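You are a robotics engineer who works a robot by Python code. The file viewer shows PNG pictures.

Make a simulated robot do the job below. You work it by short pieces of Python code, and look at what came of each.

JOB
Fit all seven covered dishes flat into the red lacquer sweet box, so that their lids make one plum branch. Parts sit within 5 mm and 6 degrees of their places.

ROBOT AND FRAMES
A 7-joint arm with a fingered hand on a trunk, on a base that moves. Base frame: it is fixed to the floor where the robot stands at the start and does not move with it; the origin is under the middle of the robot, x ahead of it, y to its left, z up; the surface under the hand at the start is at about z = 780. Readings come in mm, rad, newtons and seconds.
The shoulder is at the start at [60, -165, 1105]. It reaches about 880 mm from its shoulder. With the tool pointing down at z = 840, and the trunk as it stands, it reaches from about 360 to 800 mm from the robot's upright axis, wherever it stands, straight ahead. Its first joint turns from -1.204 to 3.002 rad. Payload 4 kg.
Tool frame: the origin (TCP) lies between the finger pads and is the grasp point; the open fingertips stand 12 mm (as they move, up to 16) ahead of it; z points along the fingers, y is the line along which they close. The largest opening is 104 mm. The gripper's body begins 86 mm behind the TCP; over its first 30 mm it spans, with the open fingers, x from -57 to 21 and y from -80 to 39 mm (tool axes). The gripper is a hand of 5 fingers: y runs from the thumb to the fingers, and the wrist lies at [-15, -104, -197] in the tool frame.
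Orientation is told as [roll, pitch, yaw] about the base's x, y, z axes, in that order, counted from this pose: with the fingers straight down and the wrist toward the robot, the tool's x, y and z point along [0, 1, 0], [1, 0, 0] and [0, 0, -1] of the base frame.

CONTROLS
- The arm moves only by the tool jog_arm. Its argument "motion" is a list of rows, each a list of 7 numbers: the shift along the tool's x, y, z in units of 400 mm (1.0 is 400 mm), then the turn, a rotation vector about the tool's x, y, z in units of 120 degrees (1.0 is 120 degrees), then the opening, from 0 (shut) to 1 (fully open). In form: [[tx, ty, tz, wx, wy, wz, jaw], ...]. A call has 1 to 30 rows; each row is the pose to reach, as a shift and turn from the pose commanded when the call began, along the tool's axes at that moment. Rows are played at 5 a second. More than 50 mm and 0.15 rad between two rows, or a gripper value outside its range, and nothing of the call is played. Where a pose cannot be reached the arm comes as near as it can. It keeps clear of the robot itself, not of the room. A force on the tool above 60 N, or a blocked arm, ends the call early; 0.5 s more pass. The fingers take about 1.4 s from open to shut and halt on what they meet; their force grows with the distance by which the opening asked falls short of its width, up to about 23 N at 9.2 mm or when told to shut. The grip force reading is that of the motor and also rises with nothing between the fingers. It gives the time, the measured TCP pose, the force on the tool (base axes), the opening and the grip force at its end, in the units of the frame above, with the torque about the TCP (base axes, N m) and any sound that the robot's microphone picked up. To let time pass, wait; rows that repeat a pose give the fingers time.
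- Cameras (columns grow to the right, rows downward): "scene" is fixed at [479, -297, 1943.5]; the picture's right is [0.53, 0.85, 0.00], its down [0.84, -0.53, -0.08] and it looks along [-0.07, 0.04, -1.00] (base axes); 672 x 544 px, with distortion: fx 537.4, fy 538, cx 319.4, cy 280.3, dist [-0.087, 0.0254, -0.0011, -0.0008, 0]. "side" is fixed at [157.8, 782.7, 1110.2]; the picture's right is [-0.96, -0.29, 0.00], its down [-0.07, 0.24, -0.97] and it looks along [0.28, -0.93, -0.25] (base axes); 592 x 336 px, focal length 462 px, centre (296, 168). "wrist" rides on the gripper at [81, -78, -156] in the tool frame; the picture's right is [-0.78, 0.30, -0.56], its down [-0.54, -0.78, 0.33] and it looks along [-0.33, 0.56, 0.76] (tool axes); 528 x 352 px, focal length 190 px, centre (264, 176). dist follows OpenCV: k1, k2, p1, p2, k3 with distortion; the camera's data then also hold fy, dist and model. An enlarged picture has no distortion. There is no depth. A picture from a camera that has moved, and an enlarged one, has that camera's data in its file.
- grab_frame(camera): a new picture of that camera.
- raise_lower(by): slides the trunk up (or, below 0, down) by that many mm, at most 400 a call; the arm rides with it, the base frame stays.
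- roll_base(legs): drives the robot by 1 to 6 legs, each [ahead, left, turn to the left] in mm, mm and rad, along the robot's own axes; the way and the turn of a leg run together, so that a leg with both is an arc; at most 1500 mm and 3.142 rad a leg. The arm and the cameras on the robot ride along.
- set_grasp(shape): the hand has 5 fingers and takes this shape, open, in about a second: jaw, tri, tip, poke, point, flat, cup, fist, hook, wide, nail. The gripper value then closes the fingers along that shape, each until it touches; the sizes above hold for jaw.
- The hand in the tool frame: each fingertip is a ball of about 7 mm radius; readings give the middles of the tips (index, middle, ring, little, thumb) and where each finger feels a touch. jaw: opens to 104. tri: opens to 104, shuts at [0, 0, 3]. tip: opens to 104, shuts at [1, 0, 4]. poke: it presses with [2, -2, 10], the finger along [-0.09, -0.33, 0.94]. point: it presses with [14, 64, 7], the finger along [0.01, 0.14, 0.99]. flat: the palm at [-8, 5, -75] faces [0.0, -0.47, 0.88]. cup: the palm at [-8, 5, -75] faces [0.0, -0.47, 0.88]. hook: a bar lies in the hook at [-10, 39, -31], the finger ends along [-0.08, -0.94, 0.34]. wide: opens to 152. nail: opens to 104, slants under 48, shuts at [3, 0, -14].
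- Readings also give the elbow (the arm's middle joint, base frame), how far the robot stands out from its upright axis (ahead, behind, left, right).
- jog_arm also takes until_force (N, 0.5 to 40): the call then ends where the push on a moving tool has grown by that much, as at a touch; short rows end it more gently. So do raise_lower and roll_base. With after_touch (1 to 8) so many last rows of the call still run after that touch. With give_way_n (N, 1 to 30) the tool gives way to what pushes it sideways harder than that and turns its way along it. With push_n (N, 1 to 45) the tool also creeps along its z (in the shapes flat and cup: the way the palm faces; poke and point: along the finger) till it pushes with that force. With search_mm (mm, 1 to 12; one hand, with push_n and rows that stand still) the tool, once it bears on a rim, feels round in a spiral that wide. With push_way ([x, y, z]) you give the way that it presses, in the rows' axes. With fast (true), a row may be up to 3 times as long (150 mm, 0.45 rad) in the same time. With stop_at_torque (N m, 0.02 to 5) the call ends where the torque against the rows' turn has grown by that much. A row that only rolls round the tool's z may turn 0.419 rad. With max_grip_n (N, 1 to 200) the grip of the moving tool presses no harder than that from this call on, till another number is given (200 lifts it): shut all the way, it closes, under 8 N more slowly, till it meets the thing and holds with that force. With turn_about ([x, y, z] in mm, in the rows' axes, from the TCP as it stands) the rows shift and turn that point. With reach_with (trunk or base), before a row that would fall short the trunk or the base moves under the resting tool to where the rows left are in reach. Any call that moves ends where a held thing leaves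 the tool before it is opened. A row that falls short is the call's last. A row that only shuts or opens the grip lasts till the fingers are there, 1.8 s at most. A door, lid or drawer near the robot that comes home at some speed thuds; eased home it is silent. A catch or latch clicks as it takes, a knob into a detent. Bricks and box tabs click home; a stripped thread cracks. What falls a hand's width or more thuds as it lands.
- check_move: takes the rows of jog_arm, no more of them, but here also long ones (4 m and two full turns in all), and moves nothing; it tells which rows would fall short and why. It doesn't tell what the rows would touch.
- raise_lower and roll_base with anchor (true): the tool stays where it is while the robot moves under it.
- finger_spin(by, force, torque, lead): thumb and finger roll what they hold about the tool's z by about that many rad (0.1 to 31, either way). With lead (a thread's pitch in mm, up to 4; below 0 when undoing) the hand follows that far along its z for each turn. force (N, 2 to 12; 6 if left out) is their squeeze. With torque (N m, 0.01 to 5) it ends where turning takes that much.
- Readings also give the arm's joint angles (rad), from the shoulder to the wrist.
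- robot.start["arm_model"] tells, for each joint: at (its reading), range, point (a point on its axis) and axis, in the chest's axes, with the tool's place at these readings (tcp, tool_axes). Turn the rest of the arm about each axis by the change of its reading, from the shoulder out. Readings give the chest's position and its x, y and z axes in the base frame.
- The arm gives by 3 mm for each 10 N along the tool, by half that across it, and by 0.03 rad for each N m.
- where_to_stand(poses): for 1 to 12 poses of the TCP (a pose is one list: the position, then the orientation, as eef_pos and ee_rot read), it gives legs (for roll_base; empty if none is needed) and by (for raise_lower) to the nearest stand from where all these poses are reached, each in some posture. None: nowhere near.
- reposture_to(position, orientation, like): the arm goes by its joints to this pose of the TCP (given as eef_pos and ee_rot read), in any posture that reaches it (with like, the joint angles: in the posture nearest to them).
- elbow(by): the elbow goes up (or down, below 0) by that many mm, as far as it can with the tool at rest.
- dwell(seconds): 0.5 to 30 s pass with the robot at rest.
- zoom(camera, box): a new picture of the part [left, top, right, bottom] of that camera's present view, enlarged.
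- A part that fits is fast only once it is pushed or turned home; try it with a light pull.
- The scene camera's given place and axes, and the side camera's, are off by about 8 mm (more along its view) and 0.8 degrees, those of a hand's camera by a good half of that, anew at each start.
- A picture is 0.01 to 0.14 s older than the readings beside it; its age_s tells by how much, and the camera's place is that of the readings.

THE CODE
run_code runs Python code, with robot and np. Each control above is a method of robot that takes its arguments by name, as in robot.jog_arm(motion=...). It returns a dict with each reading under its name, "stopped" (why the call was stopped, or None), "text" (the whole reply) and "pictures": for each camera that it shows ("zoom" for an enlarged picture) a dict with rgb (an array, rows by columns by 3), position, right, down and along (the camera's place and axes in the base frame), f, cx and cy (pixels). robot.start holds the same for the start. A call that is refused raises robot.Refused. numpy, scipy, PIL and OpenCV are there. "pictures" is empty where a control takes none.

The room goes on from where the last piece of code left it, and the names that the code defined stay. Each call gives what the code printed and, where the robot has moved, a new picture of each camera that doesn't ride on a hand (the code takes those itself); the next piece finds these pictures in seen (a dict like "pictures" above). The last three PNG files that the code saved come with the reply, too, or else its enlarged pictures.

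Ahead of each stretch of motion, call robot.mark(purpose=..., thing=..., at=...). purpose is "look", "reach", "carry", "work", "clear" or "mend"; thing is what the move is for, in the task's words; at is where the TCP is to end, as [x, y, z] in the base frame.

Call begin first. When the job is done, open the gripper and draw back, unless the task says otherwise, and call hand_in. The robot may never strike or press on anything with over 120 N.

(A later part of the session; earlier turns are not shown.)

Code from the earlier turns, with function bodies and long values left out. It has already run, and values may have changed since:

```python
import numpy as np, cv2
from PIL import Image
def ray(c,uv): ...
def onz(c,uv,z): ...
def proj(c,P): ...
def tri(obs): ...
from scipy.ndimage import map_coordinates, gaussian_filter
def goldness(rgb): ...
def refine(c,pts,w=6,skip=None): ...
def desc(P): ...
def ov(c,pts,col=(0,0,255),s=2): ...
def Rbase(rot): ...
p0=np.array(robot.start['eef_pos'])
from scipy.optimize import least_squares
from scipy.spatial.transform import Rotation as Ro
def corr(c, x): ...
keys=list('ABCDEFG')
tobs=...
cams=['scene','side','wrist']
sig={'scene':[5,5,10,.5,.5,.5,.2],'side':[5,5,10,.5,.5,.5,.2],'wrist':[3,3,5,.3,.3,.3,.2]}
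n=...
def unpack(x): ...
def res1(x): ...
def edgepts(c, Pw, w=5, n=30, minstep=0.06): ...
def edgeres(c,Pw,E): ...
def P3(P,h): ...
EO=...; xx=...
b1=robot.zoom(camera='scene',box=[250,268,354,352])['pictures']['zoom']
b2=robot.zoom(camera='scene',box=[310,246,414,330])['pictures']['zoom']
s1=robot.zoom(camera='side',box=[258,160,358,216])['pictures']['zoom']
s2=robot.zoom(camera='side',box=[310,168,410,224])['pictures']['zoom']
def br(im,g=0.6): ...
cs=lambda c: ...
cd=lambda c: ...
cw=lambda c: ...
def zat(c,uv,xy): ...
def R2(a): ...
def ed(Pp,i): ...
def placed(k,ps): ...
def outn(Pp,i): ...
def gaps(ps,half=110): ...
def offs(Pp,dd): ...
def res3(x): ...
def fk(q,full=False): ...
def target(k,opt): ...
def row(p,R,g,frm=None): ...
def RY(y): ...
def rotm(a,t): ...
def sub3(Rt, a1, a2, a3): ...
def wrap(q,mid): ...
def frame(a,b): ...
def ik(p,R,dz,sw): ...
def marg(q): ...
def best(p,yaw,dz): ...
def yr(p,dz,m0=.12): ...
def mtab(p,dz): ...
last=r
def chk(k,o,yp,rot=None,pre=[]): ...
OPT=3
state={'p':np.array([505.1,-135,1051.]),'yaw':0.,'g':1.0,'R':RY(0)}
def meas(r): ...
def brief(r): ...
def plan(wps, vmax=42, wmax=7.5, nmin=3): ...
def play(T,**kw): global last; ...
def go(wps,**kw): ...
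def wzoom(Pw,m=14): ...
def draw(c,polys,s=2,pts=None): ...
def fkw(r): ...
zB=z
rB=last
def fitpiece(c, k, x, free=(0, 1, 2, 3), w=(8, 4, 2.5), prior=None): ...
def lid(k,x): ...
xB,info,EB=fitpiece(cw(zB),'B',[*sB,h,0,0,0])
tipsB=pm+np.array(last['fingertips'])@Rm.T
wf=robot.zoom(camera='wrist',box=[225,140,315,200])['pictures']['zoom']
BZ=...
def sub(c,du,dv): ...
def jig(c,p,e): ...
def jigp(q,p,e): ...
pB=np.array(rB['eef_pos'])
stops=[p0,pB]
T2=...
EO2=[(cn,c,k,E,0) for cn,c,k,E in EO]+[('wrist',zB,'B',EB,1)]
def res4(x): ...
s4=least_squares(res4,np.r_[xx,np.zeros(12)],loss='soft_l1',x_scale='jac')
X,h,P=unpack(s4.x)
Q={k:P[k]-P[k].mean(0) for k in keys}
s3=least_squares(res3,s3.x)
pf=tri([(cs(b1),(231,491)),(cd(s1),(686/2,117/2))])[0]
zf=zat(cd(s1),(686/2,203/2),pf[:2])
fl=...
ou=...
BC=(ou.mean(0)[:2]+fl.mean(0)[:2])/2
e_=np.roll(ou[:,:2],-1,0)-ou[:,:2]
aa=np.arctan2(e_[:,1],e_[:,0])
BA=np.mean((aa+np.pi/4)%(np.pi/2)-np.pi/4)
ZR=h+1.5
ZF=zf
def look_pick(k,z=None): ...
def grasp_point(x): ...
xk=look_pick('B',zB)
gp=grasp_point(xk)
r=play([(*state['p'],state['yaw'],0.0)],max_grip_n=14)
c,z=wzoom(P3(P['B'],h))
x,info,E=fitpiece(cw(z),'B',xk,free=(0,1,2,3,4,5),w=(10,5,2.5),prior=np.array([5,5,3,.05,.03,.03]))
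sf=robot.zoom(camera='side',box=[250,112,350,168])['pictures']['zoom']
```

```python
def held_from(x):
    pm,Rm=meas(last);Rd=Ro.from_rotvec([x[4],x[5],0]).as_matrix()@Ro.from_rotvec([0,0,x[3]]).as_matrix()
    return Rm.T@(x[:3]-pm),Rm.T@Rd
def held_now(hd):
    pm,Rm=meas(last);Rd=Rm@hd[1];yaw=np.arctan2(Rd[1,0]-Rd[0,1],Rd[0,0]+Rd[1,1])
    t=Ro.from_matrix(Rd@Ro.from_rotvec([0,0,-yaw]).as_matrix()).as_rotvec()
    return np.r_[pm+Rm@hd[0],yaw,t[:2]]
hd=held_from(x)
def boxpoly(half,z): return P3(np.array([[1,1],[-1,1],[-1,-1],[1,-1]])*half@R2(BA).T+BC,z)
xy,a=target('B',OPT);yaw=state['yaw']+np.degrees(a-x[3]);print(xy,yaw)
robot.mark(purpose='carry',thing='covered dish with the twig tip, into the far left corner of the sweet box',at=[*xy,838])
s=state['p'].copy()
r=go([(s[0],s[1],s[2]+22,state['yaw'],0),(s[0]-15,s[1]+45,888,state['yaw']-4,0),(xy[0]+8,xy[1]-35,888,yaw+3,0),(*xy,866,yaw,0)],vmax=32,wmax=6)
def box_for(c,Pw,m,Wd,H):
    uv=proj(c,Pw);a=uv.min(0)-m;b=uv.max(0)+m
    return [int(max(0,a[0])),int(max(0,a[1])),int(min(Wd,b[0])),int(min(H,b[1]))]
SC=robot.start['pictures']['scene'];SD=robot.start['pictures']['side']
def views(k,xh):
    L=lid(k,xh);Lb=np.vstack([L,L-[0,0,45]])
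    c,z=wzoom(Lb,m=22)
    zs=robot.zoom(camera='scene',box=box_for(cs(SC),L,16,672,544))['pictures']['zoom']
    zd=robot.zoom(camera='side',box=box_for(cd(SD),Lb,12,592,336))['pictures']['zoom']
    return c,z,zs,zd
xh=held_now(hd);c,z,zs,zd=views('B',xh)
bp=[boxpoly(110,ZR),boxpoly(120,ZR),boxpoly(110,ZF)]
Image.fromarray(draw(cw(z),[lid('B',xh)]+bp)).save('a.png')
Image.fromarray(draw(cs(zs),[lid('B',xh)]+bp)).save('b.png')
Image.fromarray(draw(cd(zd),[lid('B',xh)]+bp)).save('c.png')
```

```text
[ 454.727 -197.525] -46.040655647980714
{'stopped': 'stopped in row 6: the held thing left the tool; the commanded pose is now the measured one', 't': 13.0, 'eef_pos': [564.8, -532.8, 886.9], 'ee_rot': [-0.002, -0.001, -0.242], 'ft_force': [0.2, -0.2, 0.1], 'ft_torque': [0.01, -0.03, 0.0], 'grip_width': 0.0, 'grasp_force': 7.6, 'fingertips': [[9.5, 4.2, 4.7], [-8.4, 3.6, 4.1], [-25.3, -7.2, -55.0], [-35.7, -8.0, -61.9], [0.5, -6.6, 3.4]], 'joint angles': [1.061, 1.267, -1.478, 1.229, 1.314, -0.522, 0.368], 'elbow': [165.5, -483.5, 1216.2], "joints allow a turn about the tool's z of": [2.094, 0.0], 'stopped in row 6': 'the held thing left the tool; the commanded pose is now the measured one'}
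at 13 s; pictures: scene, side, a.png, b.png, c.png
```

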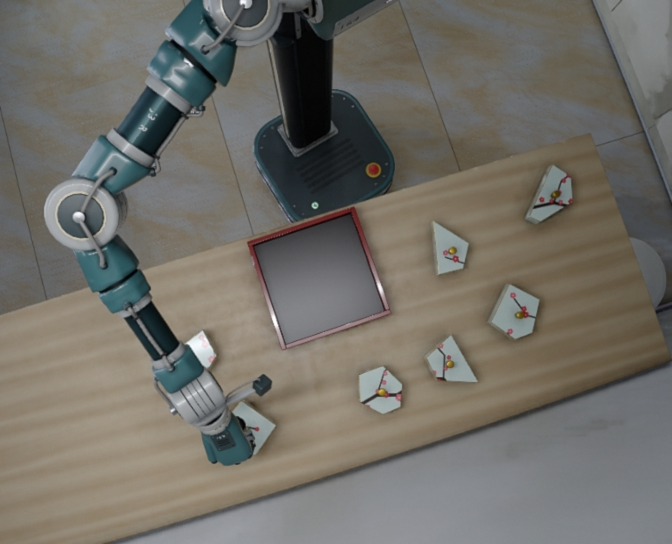

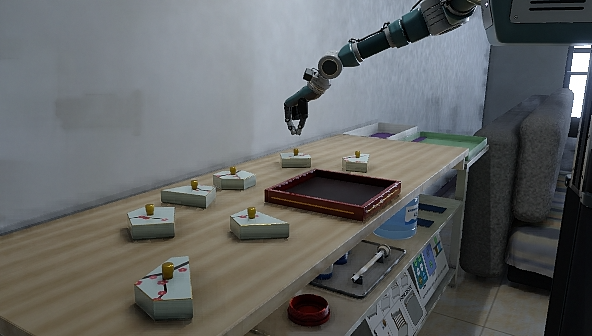

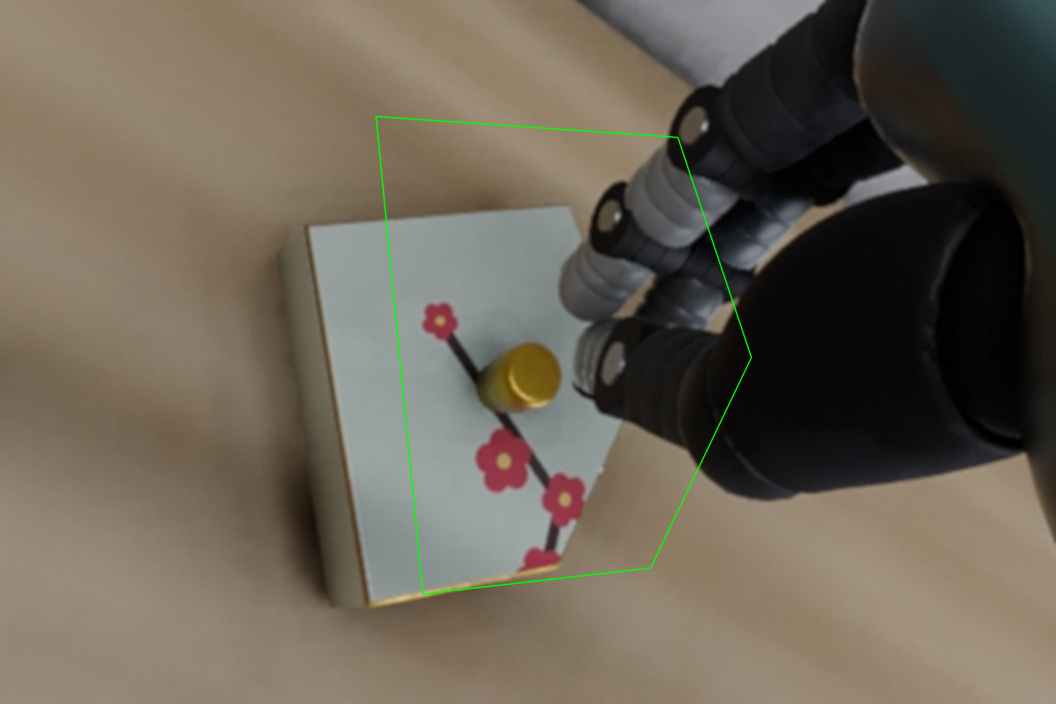

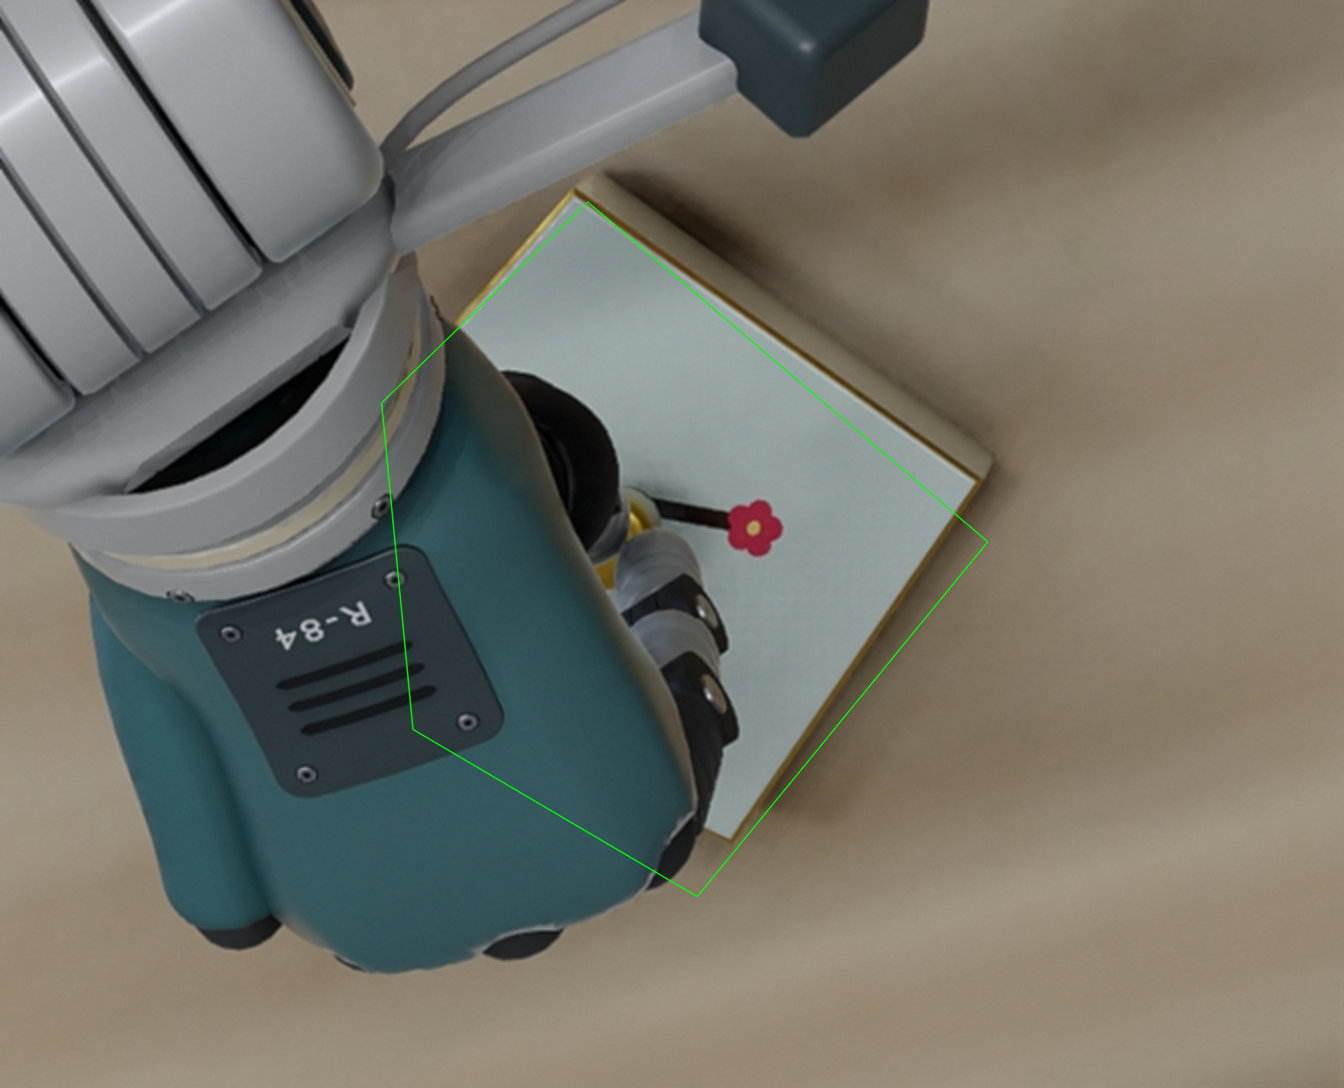

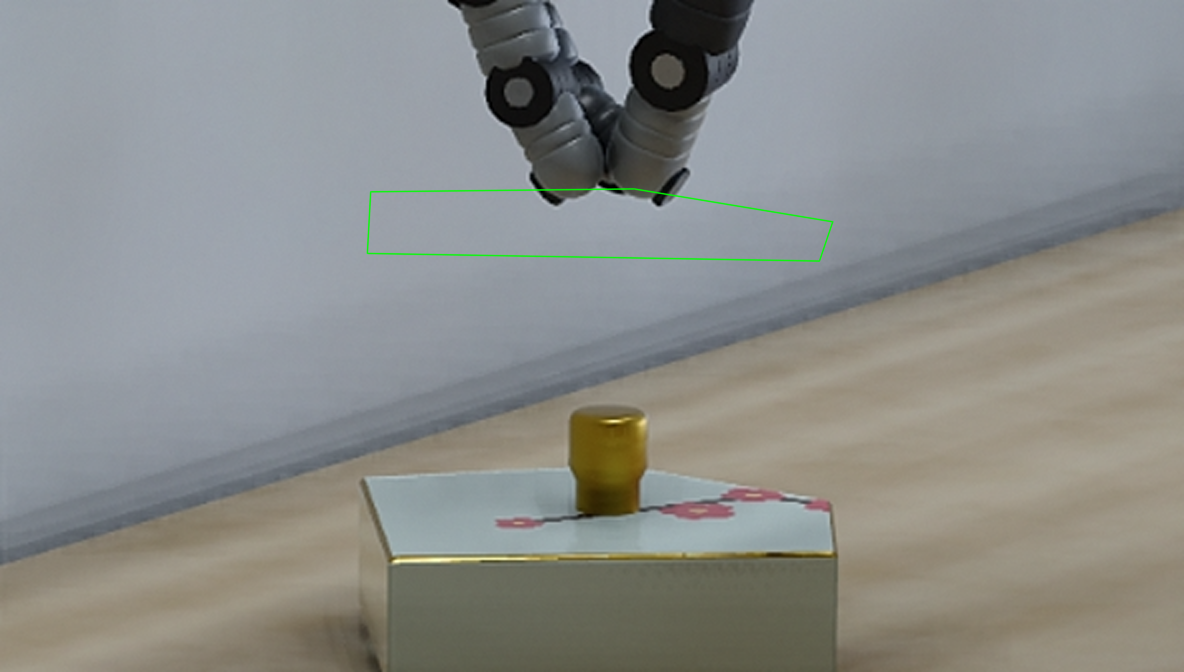

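```python
print(last['text'])
def resync():
    pm,Rm=meas(last);state.update(p=pm,R=Rm,yaw=float(np.degrees(last['ee_rot'][2])))
resync()
cc=onz(cs(zs),np.array([(579,197),(975,482),(730,838)])/2,h)[:,:2]
e0=cc[1]-cc[0];q_=Q['B'][1]-Q['B'][0];th=np.arctan2(*e0[::-1])-np.arctan2(*q_[::-1]);cen=(cc-Q['B'][:3]@R2(th).T).mean(0);print(cen,np.degrees(th))
xs,info,_=fitpiece(cs(zs),'B',[*cen,h,th,0,0],free=(0,1,3),w=(5,3));print(xs,info)
xk,info,_=fitpiece(cw(z),'B',xs,free=(0,1,2,3,4,5),w=(10,5,2.5),prior=np.array([5,5,3,.03,.004,.004]));print(xk,info)
kz=robot.zoom(camera='side',box=[118,250,218,306])['pictures']['zoom']
im=draw(cd(kz),[],s=3,pts=[[*P['G'].mean(0),h+t] for t in(0,5,10,15,20)])
Image.fromarray(br(im[:800,500:1300],.7)).save('a.png');print(kz['f']*3/np.linalg.norm(np.r_[P['G'].mean(0),h]-kz['position']))
```

```text
t: 13.0
eef_pos: [564.8, -532.8, 886.9]
ee_rot: [-0.002, -0.001, -0.242]
ft_force: [0.2, -0.2, 0.1]
ft_torque: [0.01, -0.03, 0.0]
grip_width: 0.0
grasp_force: 7.6
shape: tri
fingertips: [[9.5, 4.2, 4.7], [-8.4, 3.6, 4.1], [-25.3, -7.2, -55.0], [-35.7, -8.0, -61.9], [0.5, -6.6, 3.4]]
joint angles: [1.061, 1.267, -1.478, 1.229, 1.314, -0.522, 0.368]
elbow: [165.5, -483.5, 1216.2]
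joints allow a turn about the tool's z of: [2.094, 0.0]
trunk travel left (down, up): [-771.0, 139.0]
robot x, y, heading: [0.9, 0.0, -0.002]
stands out: [608.0, 240.0, 240.0, 598.0]
chest position: [2.7, -6.1, 1276.0]
chest axes: [[1.0, 0.0001, -0.0025], [-0.0001, 1.0, 0.0049], [0.0025, -0.0049, 1.0]]
stopped in row 6: the held thing left the tool; the commanded pose is now the measured one
[ 566.842 -541.047] -0.4263451586220377
[ 566.61  -541.332  811.011   -0.005    0.       0.   ] [(0, 30, 0.0, 0.1), (1, 30, -0.4, 0.3), (4, 19, -0.4, 0.3)]
[ 565.949 -539.664  813.62     0.002    0.005   -0.001] [(0, 30, -0.3, 0.2), (1, 30, 0.2, 0.2), (3, 13, -0.5, 0.2), (4, 22, 0.4, 0.2)]
12.079701335917493
at 13 s; pictures: a.png
```

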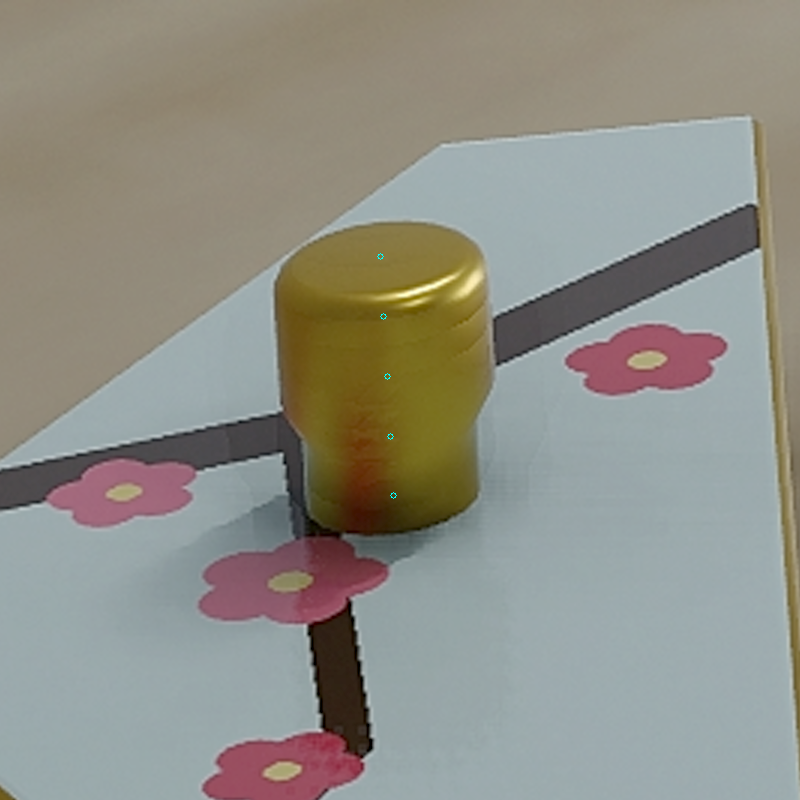

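```python
P['B']=Q['B']@R2(xs[3]).T+xs[:2];th0={k:0. for k in keys};th0['B']=xs[3]
DEEP=13.8
def grasp_point(x,yaw=None):
    pm,Rm=meas(last);Rg=RY(state['yaw'] if yaw is None else yaw)
    return state['p']+x[:3]+[0,0,DEEP]-Rg@np.array([0,-.8,0])-pm
xk2=xk.copy();xk2[:3]=xk[:3]+(xk[:3]-cw(z)['position'])*(812.5-xk[2])/(xk[2]-cw(z)['position'][2])
gp=grasp_point(xk2,-14);print(xk2,gp)
robot.mark(purpose='mend',thing='covered dish that slipped out',at=list(gp))
r=go([(*gp[:2],gp[2]+36,-14,.34),(*gp[:2],gp[2]+18,-14,.36),(*gp,-14,.33)],vmax=12,max_grip_n=200)
c,z=wzoom(P3(P['B'],h))
x,info,E=fitpiece(cw(z),'B',xk2,free=(0,1,2,3,4,5),w=(10,5,2.5),prior=np.array([5,5,3,.05,.004,.004]));print(x,info)
pm,Rm=meas(last);print('knob in tool',Rm.T@(x[:3]-pm))
sf=robot.zoom(camera='side',box=[250,112,350,168])['pictures']['zoom'];Image.fromarray(ov(sf,[])).save('b.png')
```

```text
[ 566.247 -540.166  812.5      0.002    0.005   -0.001] [ 567.023 -540.36   826.3  ]
{'stopped': None, 't': 15.2, 'eef_pos': [566.4, -540.0, 826.0], 'ee_rot': [-0.002, -0.002, -0.242], 'ft_force': [-0.4, 0.5, 0.4], 'ft_torque': [0.0, -0.02, 0.0], 'grip_width': 33.6, 'grasp_force': 0.1, 'fingertips': [[9.2, 23.5, 4.2], [-9.4, 23.9, 3.2], [-25.3, -7.2, -55.0], [-35.7, -8.0, -61.9], [-0.3, -24.4, 2.9]], 'joint angles': [0.953, 1.157, -1.473, 1.04, 1.428, -0.4, 0.241], 'elbow': [185.5, -465.7, 1188.0], "joints allow a turn about the tool's z of": [0.0, 0.0]}
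[ 567.259 -540.584  811.116    0.024    0.093   -0.002] [(0, 30, -0.2, 0.3), (1, 29, 0.1, 0.4), (3, 12, -0.4, 0.4), (4, 15, 0.3, 0.4)]
knob in tool [-0.332  0.944 14.887]
at 15 s; pictures: scene, side, b.png
```

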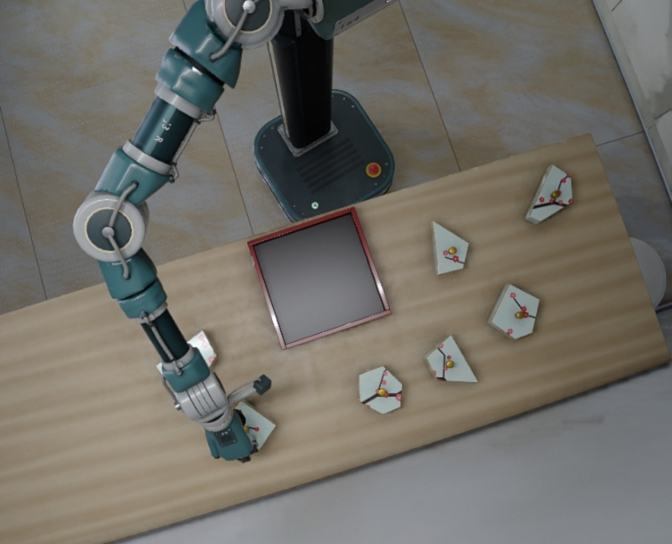

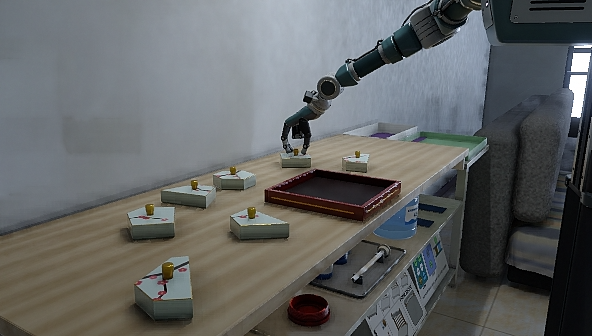

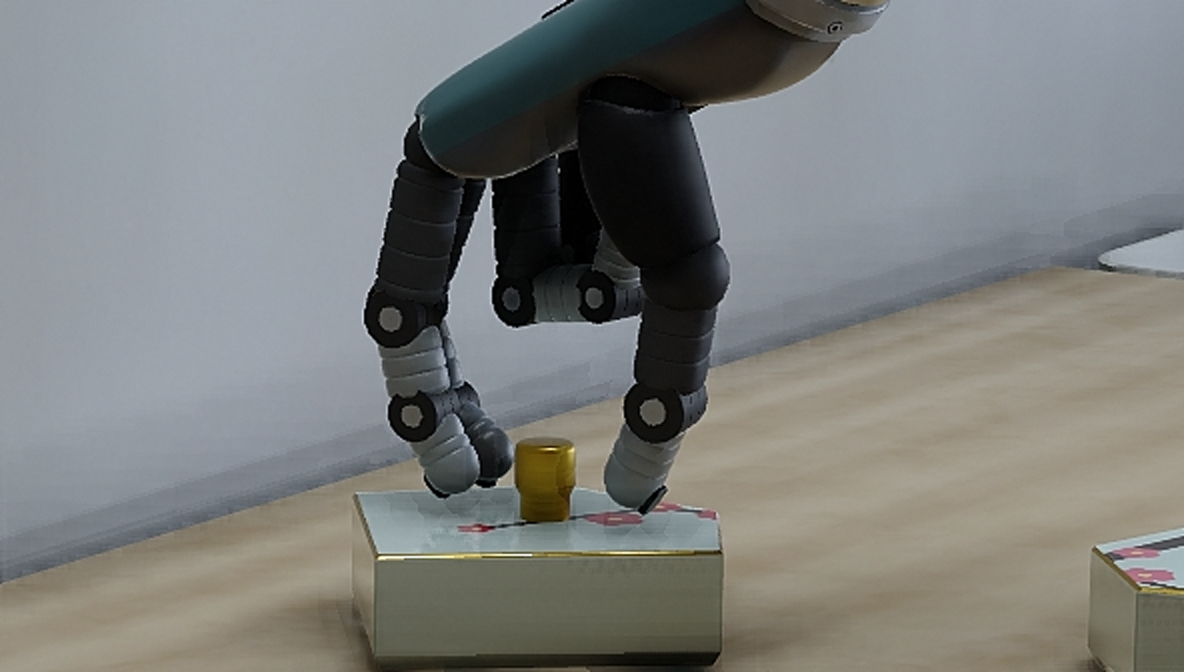

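```python
im=draw(cw(z),[lid('B',x),lid('B',xk2)])
for i,Qq in E:
    for p in Qq: cv2.circle(im,(int(p[0]*2+.5),int(p[1]*2+.5)),2,(255,0,0),-1)
Image.fromarray(im).save('a.png')
print({k:v for k,v in z.items() if k!='rgb'})
pm,Rm=meas(last);print(Rm.T@(z['position']-pm),Rm.T@z['right'],Rm.T@z['down'],Rm.T@z['along'])
pm,Rm=meas(rB);print(Rm.T@(zB['position']-pm),Rm.T@zB['right'],Rm.T@zB['down'],Rm.T@zB['along'])
```

```text
{'position': array([ 510.9, -443.6,  982. ]), 'right': array([ 0.102, -0.823,  0.559]), 'down': array([-0.881, -0.336, -0.333]), 'along': array([ 0.461, -0.459, -0.76 ]), 'f': 543.5, 'cx': 321.2, 'cy': 63.0, 'age_s': 0.04}
[  79.978  -76.672 -156.314] [-0.775  0.298 -0.557] [-0.536 -0.776  0.332] [-0.333  0.556  0.761]
[  81.338  -76.082 -154.229] [-0.777  0.294 -0.557] [-0.533 -0.778  0.333] [-0.335  0.555  0.761]
at 15 s; pictures: a.png
```

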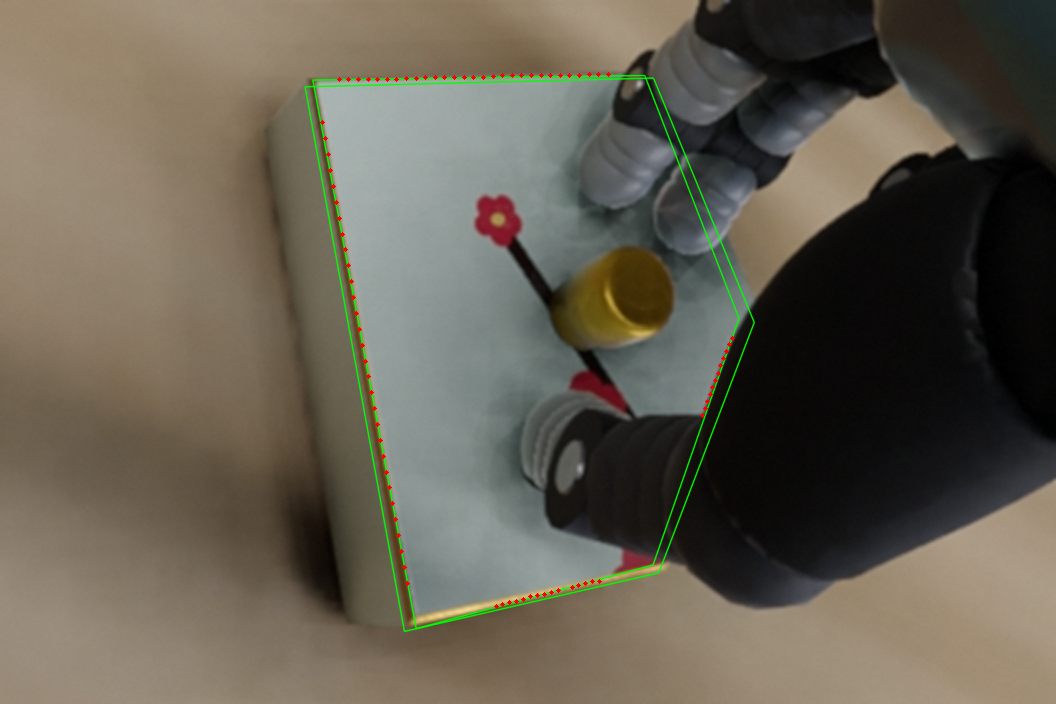

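```python
def edgepts(c,Pw,w=5,n=30,minstep=0.06):
    f=gaussian_filter(c['rgb'].astype(float),(0.6,0.6,0))
    pts=proj(c,Pw);cen=pts.mean(0);out=[];H,Wd=f.shape[:2]
    ss=np.arange(-w-3,w+3.01,.25)
    for i in range(len(pts)):
        a,b=pts[i],pts[(i+1)%len(pts)];d=(b-a)/np.linalg.norm(b-a);nn=np.array([-d[1],d[0]])
        if nn@(a-cen)<0: nn=-nn
        Qq=[]
        for t in np.linspace(.06,.94,n):
            p=a+t*(b-a);Pp=p+ss[:,None]*nn
            if Pp.min()<1 or Pp[:,0].max()>Wd-2 or Pp[:,1].max()>H-2: continue
            r_,g_,l=[map_coordinates(f[...,ch],[Pp[:,1],Pp[:,0]],order=1) for ch in range(3)]
            v=(r_-l)/((r_+g_+l)/3+20)
            if v[:6].mean()>0.04 or l[:6].mean()<70: continue
            dl=-np.gradient(gaussian_filter(l,2));dl[:12]=0;dl[-12:]=0
            j=dl.argmax()
            if j<=12 or j>=len(ss)-13: continue
            if v[j:j+14].max()-v[:6].mean()<minstep: continue
            if (r_-l)[j:j+14].max()<9: continue
            if abs(l[j-10]-l[:6].mean())>.2*l[:6].mean(): continue
            Qq.append(Pp[j])
        if len(Qq)<6: continue
        Qq=np.array(Qq);best_=None
        for i1 in range(0,len(Qq)-3):
            for i2 in range(i1+3,len(Qq),2):
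                dd=Qq[i2]-Qq[i1];dd/=np.linalg.norm(dd)
                if abs(dd@nn)>.12: continue
                m=np.abs((Qq-Qq[i1])@[-dd[1],dd[0]])<.5
                if best_ is None or m.sum()>best_.sum(): best_=m
        if best_ is not None and best_.sum()>=6: out.append((i,Qq[best_]))
    return out
def inhand(k,x0,prior=(5,5,4,.08,.08,.08),save='a.png'):
    c,z=wzoom(lid(k,x0),m=18)
    x,info,E=fitpiece(cw(z),k,x0,free=(0,1,2,3,4,5),w=(10,5,2.5),prior=np.array(prior))
    im=draw(cw(z),[lid(k,x)])
    for i,Qq in E:
        for p in Qq: cv2.circle(im,(int(p[0]*2+.5),int(p[1]*2+.5)),2,(255,0,0),-1)
    if save: Image.fromarray(im).save(save)
    pm,Rm=meas(last);print('dish',x,'in tool',Rm.T@(x[:3]-pm),info);return x
r=play([(*state['p'],state['yaw'],0.0)],max_grip_n=200)
x=inhand('B',xk2,prior=(5,5,2,.05,.005,.005));hd=held_from(x)
s=state['p'].copy()
r=play([(s[0],s[1],s[2]+d,state['yaw'],0.0) for d in(2,4,6,6,6,6)])
x=inhand('B',held_now(hd),save='b.png')
sf=robot.zoom(camera='side',box=[250,112,350,168])['pictures']['zoom'];Image.fromarray(ov(sf,[])).save('c.png')
```

```text
{'stopped': None, 't': 16.8, 'eef_pos': [566.3, -539.9, 825.9], 'ee_rot': [-0.002, -0.002, -0.242], 'ft_force': [-0.3, -0.6, -0.2], 'mean force': [0.29, 0.01, 0.24], 'ft_torque': [-0.02, -0.02, 0.02], 'grip_width': 7.3, 'grasp_force': 16.5, 'fingertips': [[9.2, 8.6, 3.5], [-9.5, 9.4, 3.6], [-24.4, -7.1, -58.6], [-35.7, -7.1, -65.7], [0.8, -12.9, 3.6]], 'touch': [[6.8, 5.5, 4.3], [-6.1, 5.2, 3.9], None, None, [0.4, -7.8, 2.0]], 'joint angles': [0.953, 1.157, -1.473, 1.042, 1.426, -0.4, 0.243], 'elbow': [185.1, -468.4, 1188.0], "joints allow a turn about the tool's z of": [0.0, 0.0]}
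dish [ 565.484 -541.421  813.494    0.001    0.005   -0.001] in tool [-1.647 -0.452 12.408] [(0, 30, -0.0, 0.2), (1, 30, 0.0, 0.2), (4, 20, 0.0, 0.3)]
{'stopped': None, 't': 18.5, 'eef_pos': [566.3, -540.9, 832.3], 'ee_rot': [-0.002, -0.001, -0.242], 'ft_force': [-0.1, -0.7, -1.0], 'mean force': [-0.02, -0.06, -1.84], 'ft_torque': [-0.04, 0.01, -0.02], 'grip_width': 6.3, 'grasp_force': 23.0, 'fingertips': [[8.5, 6.3, 3.1], [-12.8, 9.0, 3.6], [-25.4, -3.8, -66.1], [-36.8, -5.9, -70.3], [0.7, -9.0, 0.8]], 'touch': [[3.8, 4.6, 3.4], [-9.3, 7.8, 2.6], None, None, [-1.0, -4.3, 2.0]], 'joint angles': [0.96, 1.169, -1.471, 1.063, 1.408, -0.412, 0.258], 'elbow': [184.3, -470.1, 1191.3], "joints allow a turn about the tool's z of": [0.0, 0.0]}
dish [ 565.472 -542.418  819.895    0.001    0.006   -0.   ] in tool [-1.647 -0.452 12.408] []
at 19 s; pictures: scene, side, a.png, b.png, c.png
```

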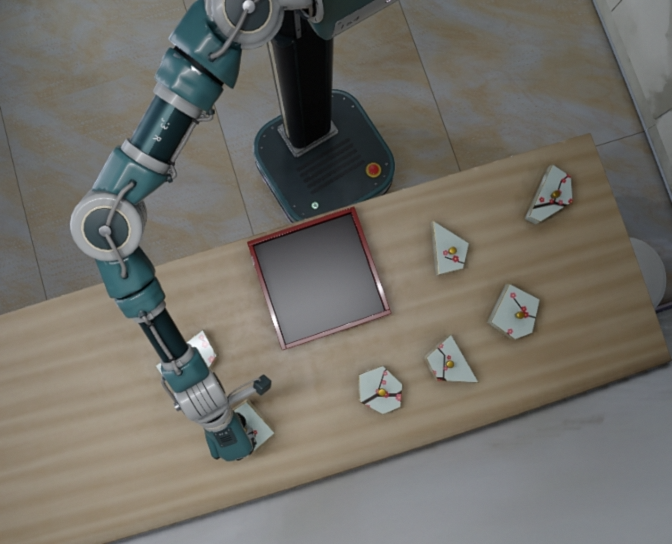

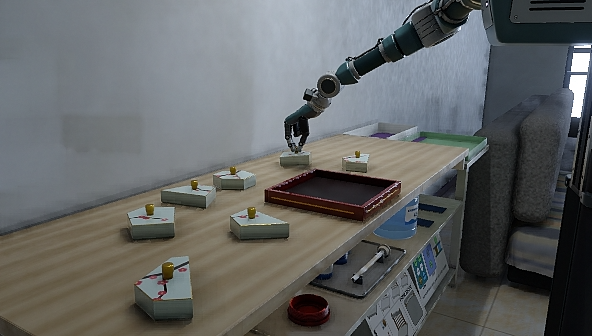

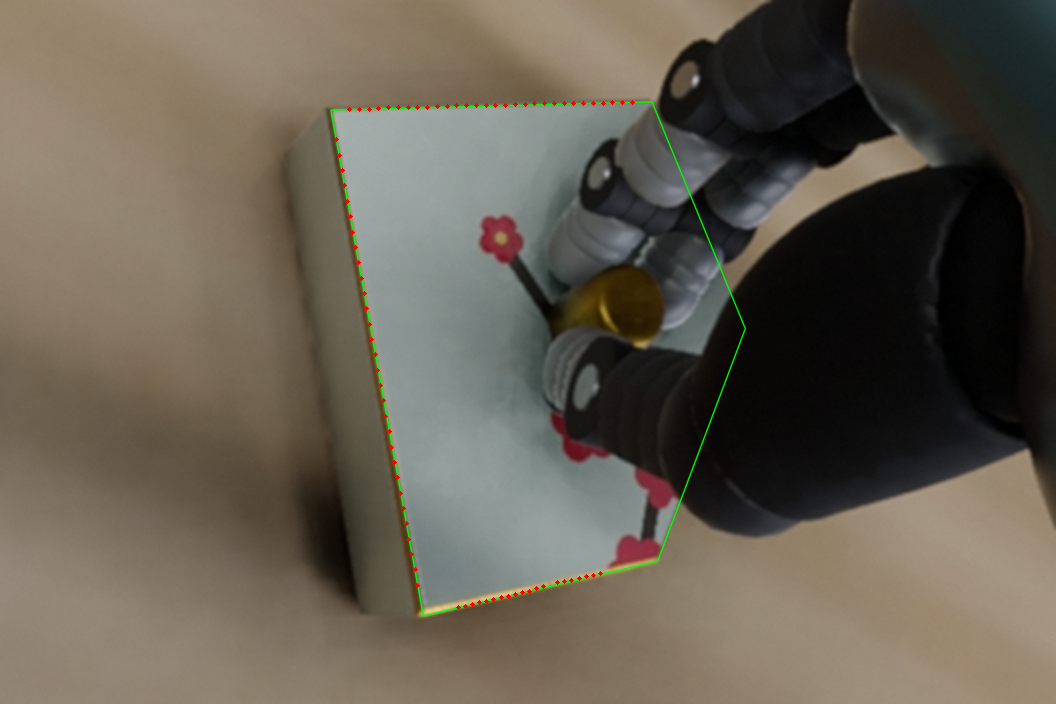

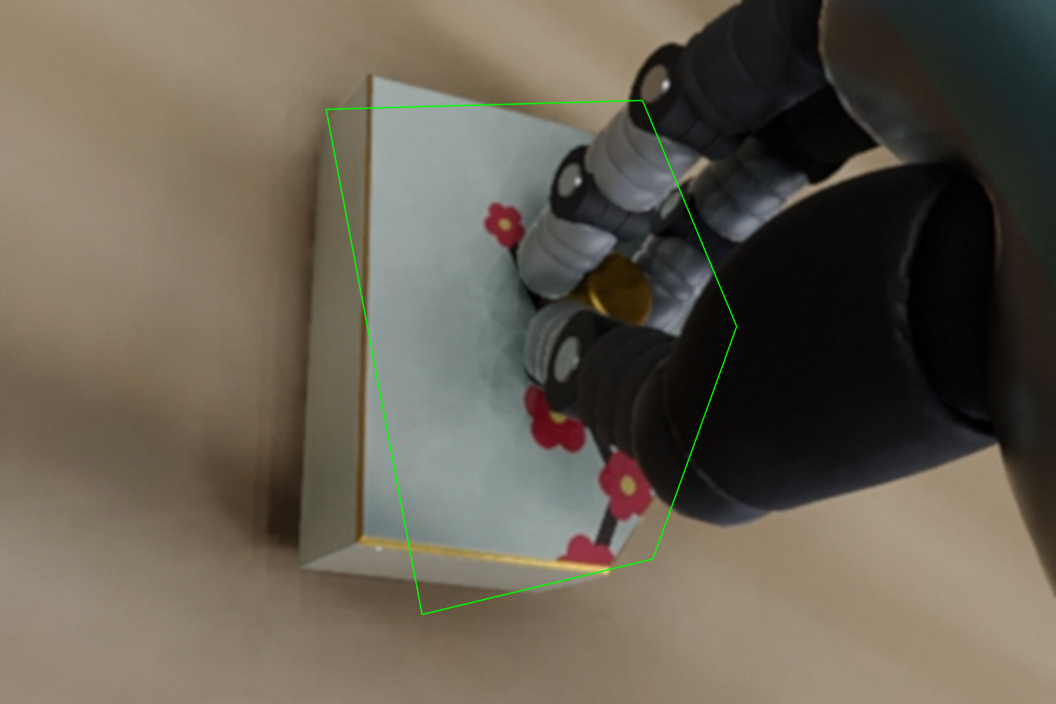

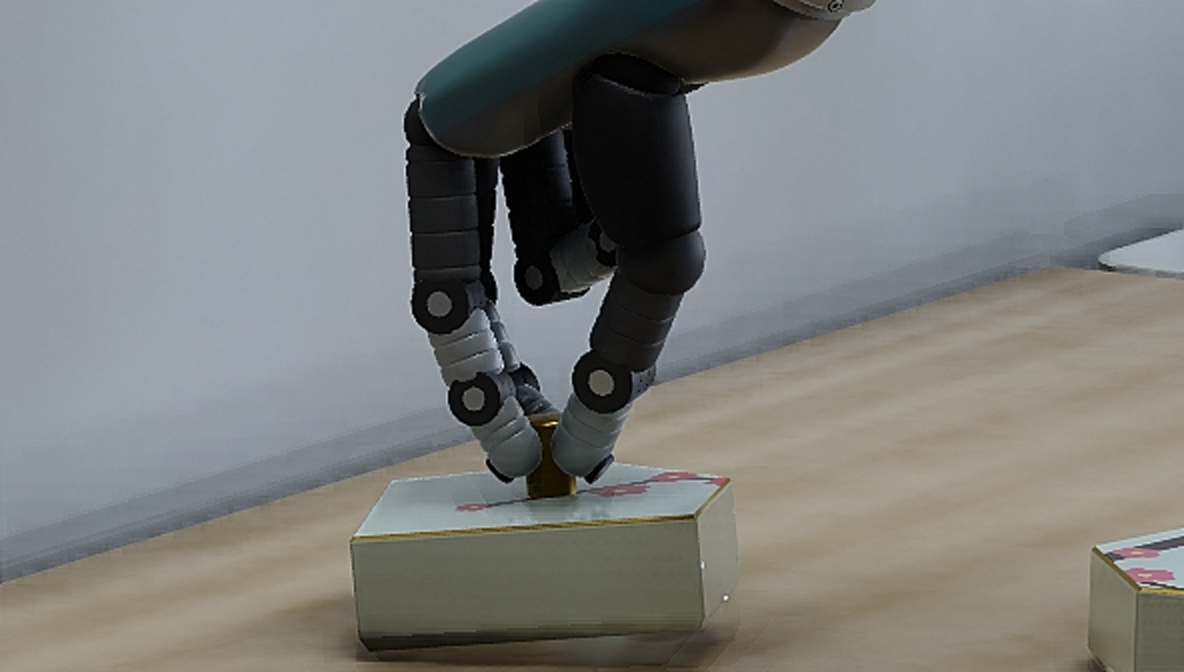

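```python
s=state['p'].copy();y=state['yaw']
robot.mark(purpose='mend',thing='covered dish: set down, grip anew with a fingertip pinch',at=[s[0],s[1],s[2]-6])
r=play([(s[0],s[1],s[2]-3,y,0),(s[0],s[1],s[2]-6,y,0),(s[0],s[1],s[2]-6,y,.36),(s[0],s[1],s[2]+4,y,.42),(s[0],s[1],s[2]+18,y,.55),(s[0],s[1],s[2]+26,y,.65)])
last=robot.set_grasp(shape='tip');brief(last);state['g']=1.
def locate(k,guess,rad=6,arange=25,zz=None):
    # coarse search of the lid's place and turn in the wrist picture, then edge fit
    zz=h+1.3 if zz is None else zz
    c,z=wzoom(lid(k,[*guess[:2],zz,guess[2],0,0]),m=22);cz=cw(z)
    f=gaussian_filter(z['rgb'].astype(float),(1,1,0));m=((f[...,2]-f[...,0]>-6)&(f[...,1]>85)&(f[...,1]>=f[...,0]-2)).astype(float)
    gy,gx=np.gradient(gaussian_filter(f[...,2],1.2));bs=(-1e9,)
    for dx in np.arange(-rad,rad+.1,1):
        for dy in np.arange(-rad,rad+.1,1):
            for da in np.radians(np.arange(-arange,arange+.1,1.5)):
                xq=[guess[0]+dx,guess[1]+dy,zz,guess[2]+da,0,0];uv=proj(cz,P3(Q[k]@R2(xq[3]).T+xq[:2],zz))
                e=np.roll(uv,-1,0)-uv;nn=np.c_[-e[:,1],e[:,0]];nn/=np.linalg.norm(nn,axis=1)[:,None];nn*=np.sign(((uv-uv.mean(0))*nn).sum(1))[:,None]
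                pp=(uv[:,None]+np.linspace(.1,.9,12)[None,:,None]*e[:,None]).round().astype(int)
                u=pp[...,0].clip(0,527);v=pp[...,1].clip(0,351)
                sc_=np.clip(-(gx[v,u]*nn[:,:1]+gy[v,u]*nn[:,1:]),0,10).sum()
                if sc_>bs[0]: bs=(sc_,xq)
    return bs[1]
xg=locate('B',[566,-541,-.15]);print(xg)
xk=inhand('B',xg,prior=(5,5,1.5,.05,.003,.003))
for k in keys:
    M=cv2.moments(Q[k].astype(np.float32));o=np.array([M['m10'],M['m01']])/M['m00'];print(k,'centroid offset',o,np.linalg.norm(o).round(1),np.degrees(np.arctan2(o[1],o[0])).round())
```

```text
{'stopped': None, 't': 21.2, 'eef_pos': [565.7, -539.9, 858.3], 'ee_rot': [-0.002, -0.002, -0.242], 'ft_force': [-0.3, -0.5, 0.8], 'ft_torque': [0.04, -0.01, 0.0], 'grip_width': 65.1, 'grasp_force': 0.1, 'fingertips': [[8.4, 40.7, 3.3], [-8.5, 40.5, 4.0], [-25.0, -6.7, -54.7], [-35.8, -9.1, -61.9], [0.1, -41.5, 3.0]], 'joint angles': [0.993, 1.215, -1.45, 1.129, 1.37, -0.468, 0.293], 'elbow': [177.3, -477.0, 1203.4], "joints allow a turn about the tool's z of": [0.0, 0.0]}
{'stopped': None, 't': 22.1, 'eef_pos': [565.7, -539.8, 858.2], 'ee_rot': [-0.002, -0.001, -0.242], 'ft_force': [0.2, 0.2, 0.0], 'ft_torque': [-0.04, -0.01, 0.0], 'grip_width': 103.8, 'grasp_force': 0.0, 'fingertips': [[1.2, 59.3, 1.7], [-9.0, -3.9, -45.3], [-25.0, -6.7, -54.7], [-35.8, -9.1, -61.9], [-0.2, -59.4, 1.6]], 'joint angles': [0.993, 1.215, -1.45, 1.129, 1.37, -0.468, 0.293], 'elbow': [177.3, -477.0, 1203.4]}
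[np.float64(568.0), np.float64(-543.0), np.float64(812.3105138509221), np.float64(-0.27217304763960304), 0, 0]
dish [ 567.763 -544.112  810.607   -0.269   -0.001    0.001] in tool [-3.596  2.988 47.603] [(0, 30, 0.2, 0.2), (1, 30, -0.2, 0.2), (2, 30, 0.0, 0.2), (3, 16, 0.2, 0.2), (4, 23, -0.2, 0.2)]
A centroid offset [-2.33   4.974] 5.5 115.0
B centroid offset [2.139 4.51 ] 5.0 65.0
C centroid offset [-2.764 -0.473] 2.8 -170.0
D centroid offset [1.392 4.213] 4.4 72.0
E centroid offset [-4.685 -0.946] 4.8 -169.0
F centroid offset [-5.598  1.438] 5.8 166.0
G centroid offset [-2.397  1.88 ] 3.0 142.0
at 22 s; pictures: scene, side, a.png
```

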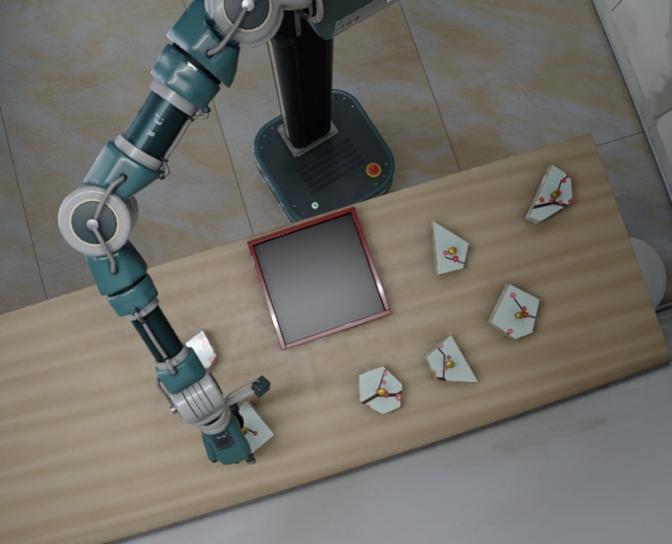

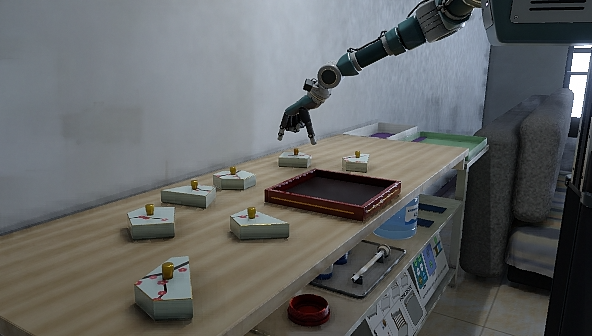

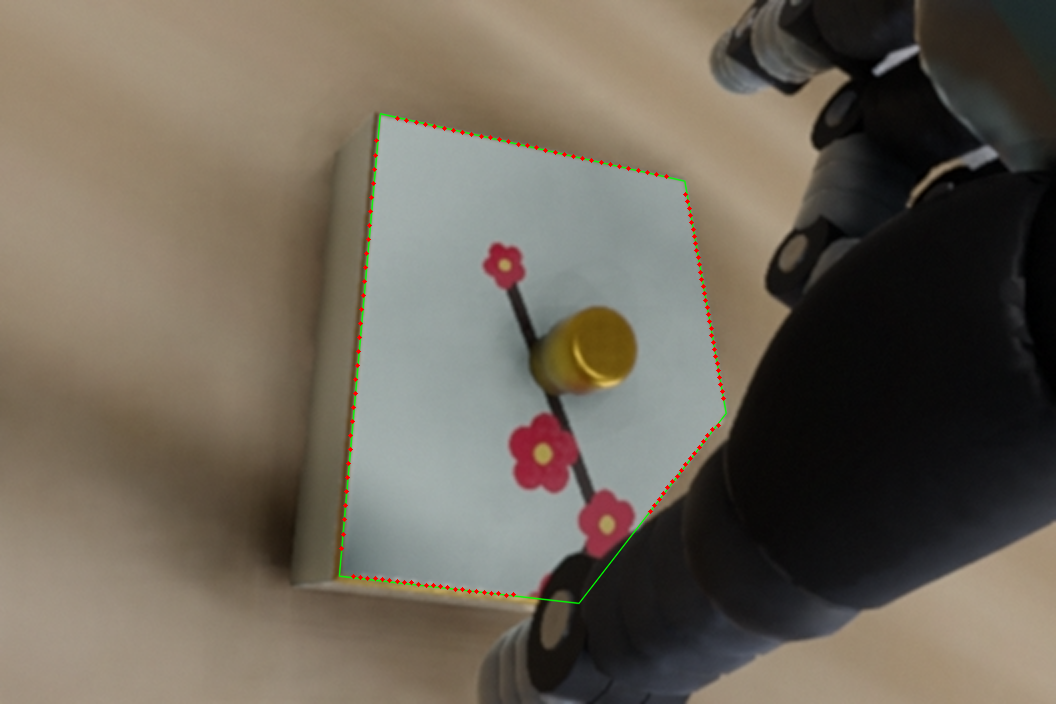

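```python
DEEP=14.8
KT=np.array([0.3,-0.3,0])
def grasp_point(x,yaw=None):
    pm,Rm=meas(last);Rg=RY(state['yaw'] if yaw is None else yaw)
    return state['p']+x[:3]+[0,0,DEEP]-Rg@KT-pm
y=-10;gp=grasp_point(xk,y)+[0,0,.5];print(gp)
s=state['p'].copy()
r=play([(*(s[:2]*.6+gp[:2]*.4),s[2]-2,-13,.85),(*(s[:2]*.2+gp[:2]*.8),s[2]-6,-11.5,.7),(*gp[:2],s[2]-12,y,.55),(*gp[:2],s[2]-19,y,.42),(*gp[:2],s[2]-26,y,.33),(*gp[:2],gp[2]+1.5,y,.3),(*gp,y,.28)])
x=inhand('B',xk,prior=(5,5,1.5,.05,.003,.003))
```

```text
[ 569.329 -545.019  826.007]
{'stopped': None, 't': 24.0, 'eef_pos': [568.3, -544.4, 825.6], 'ee_rot': [-0.001, -0.001, -0.171], 'ft_force': [0.7, 0.6, 0.1], 'ft_torque': [0.02, 0.02, -0.01], 'grip_width': 30.3, 'grasp_force': 5.5, 'fingertips': [[0.4, 16.7, 3.2], [-9.4, -3.9, -48.4], [-25.0, -7.5, -56.3], [-36.8, -7.8, -62.6], [-0.3, -19.2, 1.9]], 'joint angles': [0.913, 1.14, -1.4, 0.983, 1.606, -0.414, -0.03], 'elbow': [188.1, -467.3, 1183.1], "joints allow a turn about the tool's z of": [0.0, 0.0]}
dish [ 567.497 -544.617  810.566   -0.266   -0.001    0.001] in tool [-0.335 -0.77  15.033] [(0, 30, 0.0, 0.1), (1, 25, -0.0, 0.3), (4, 24, 0.0, 0.2)]
at 24 s; pictures: scene, side, a.png
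```

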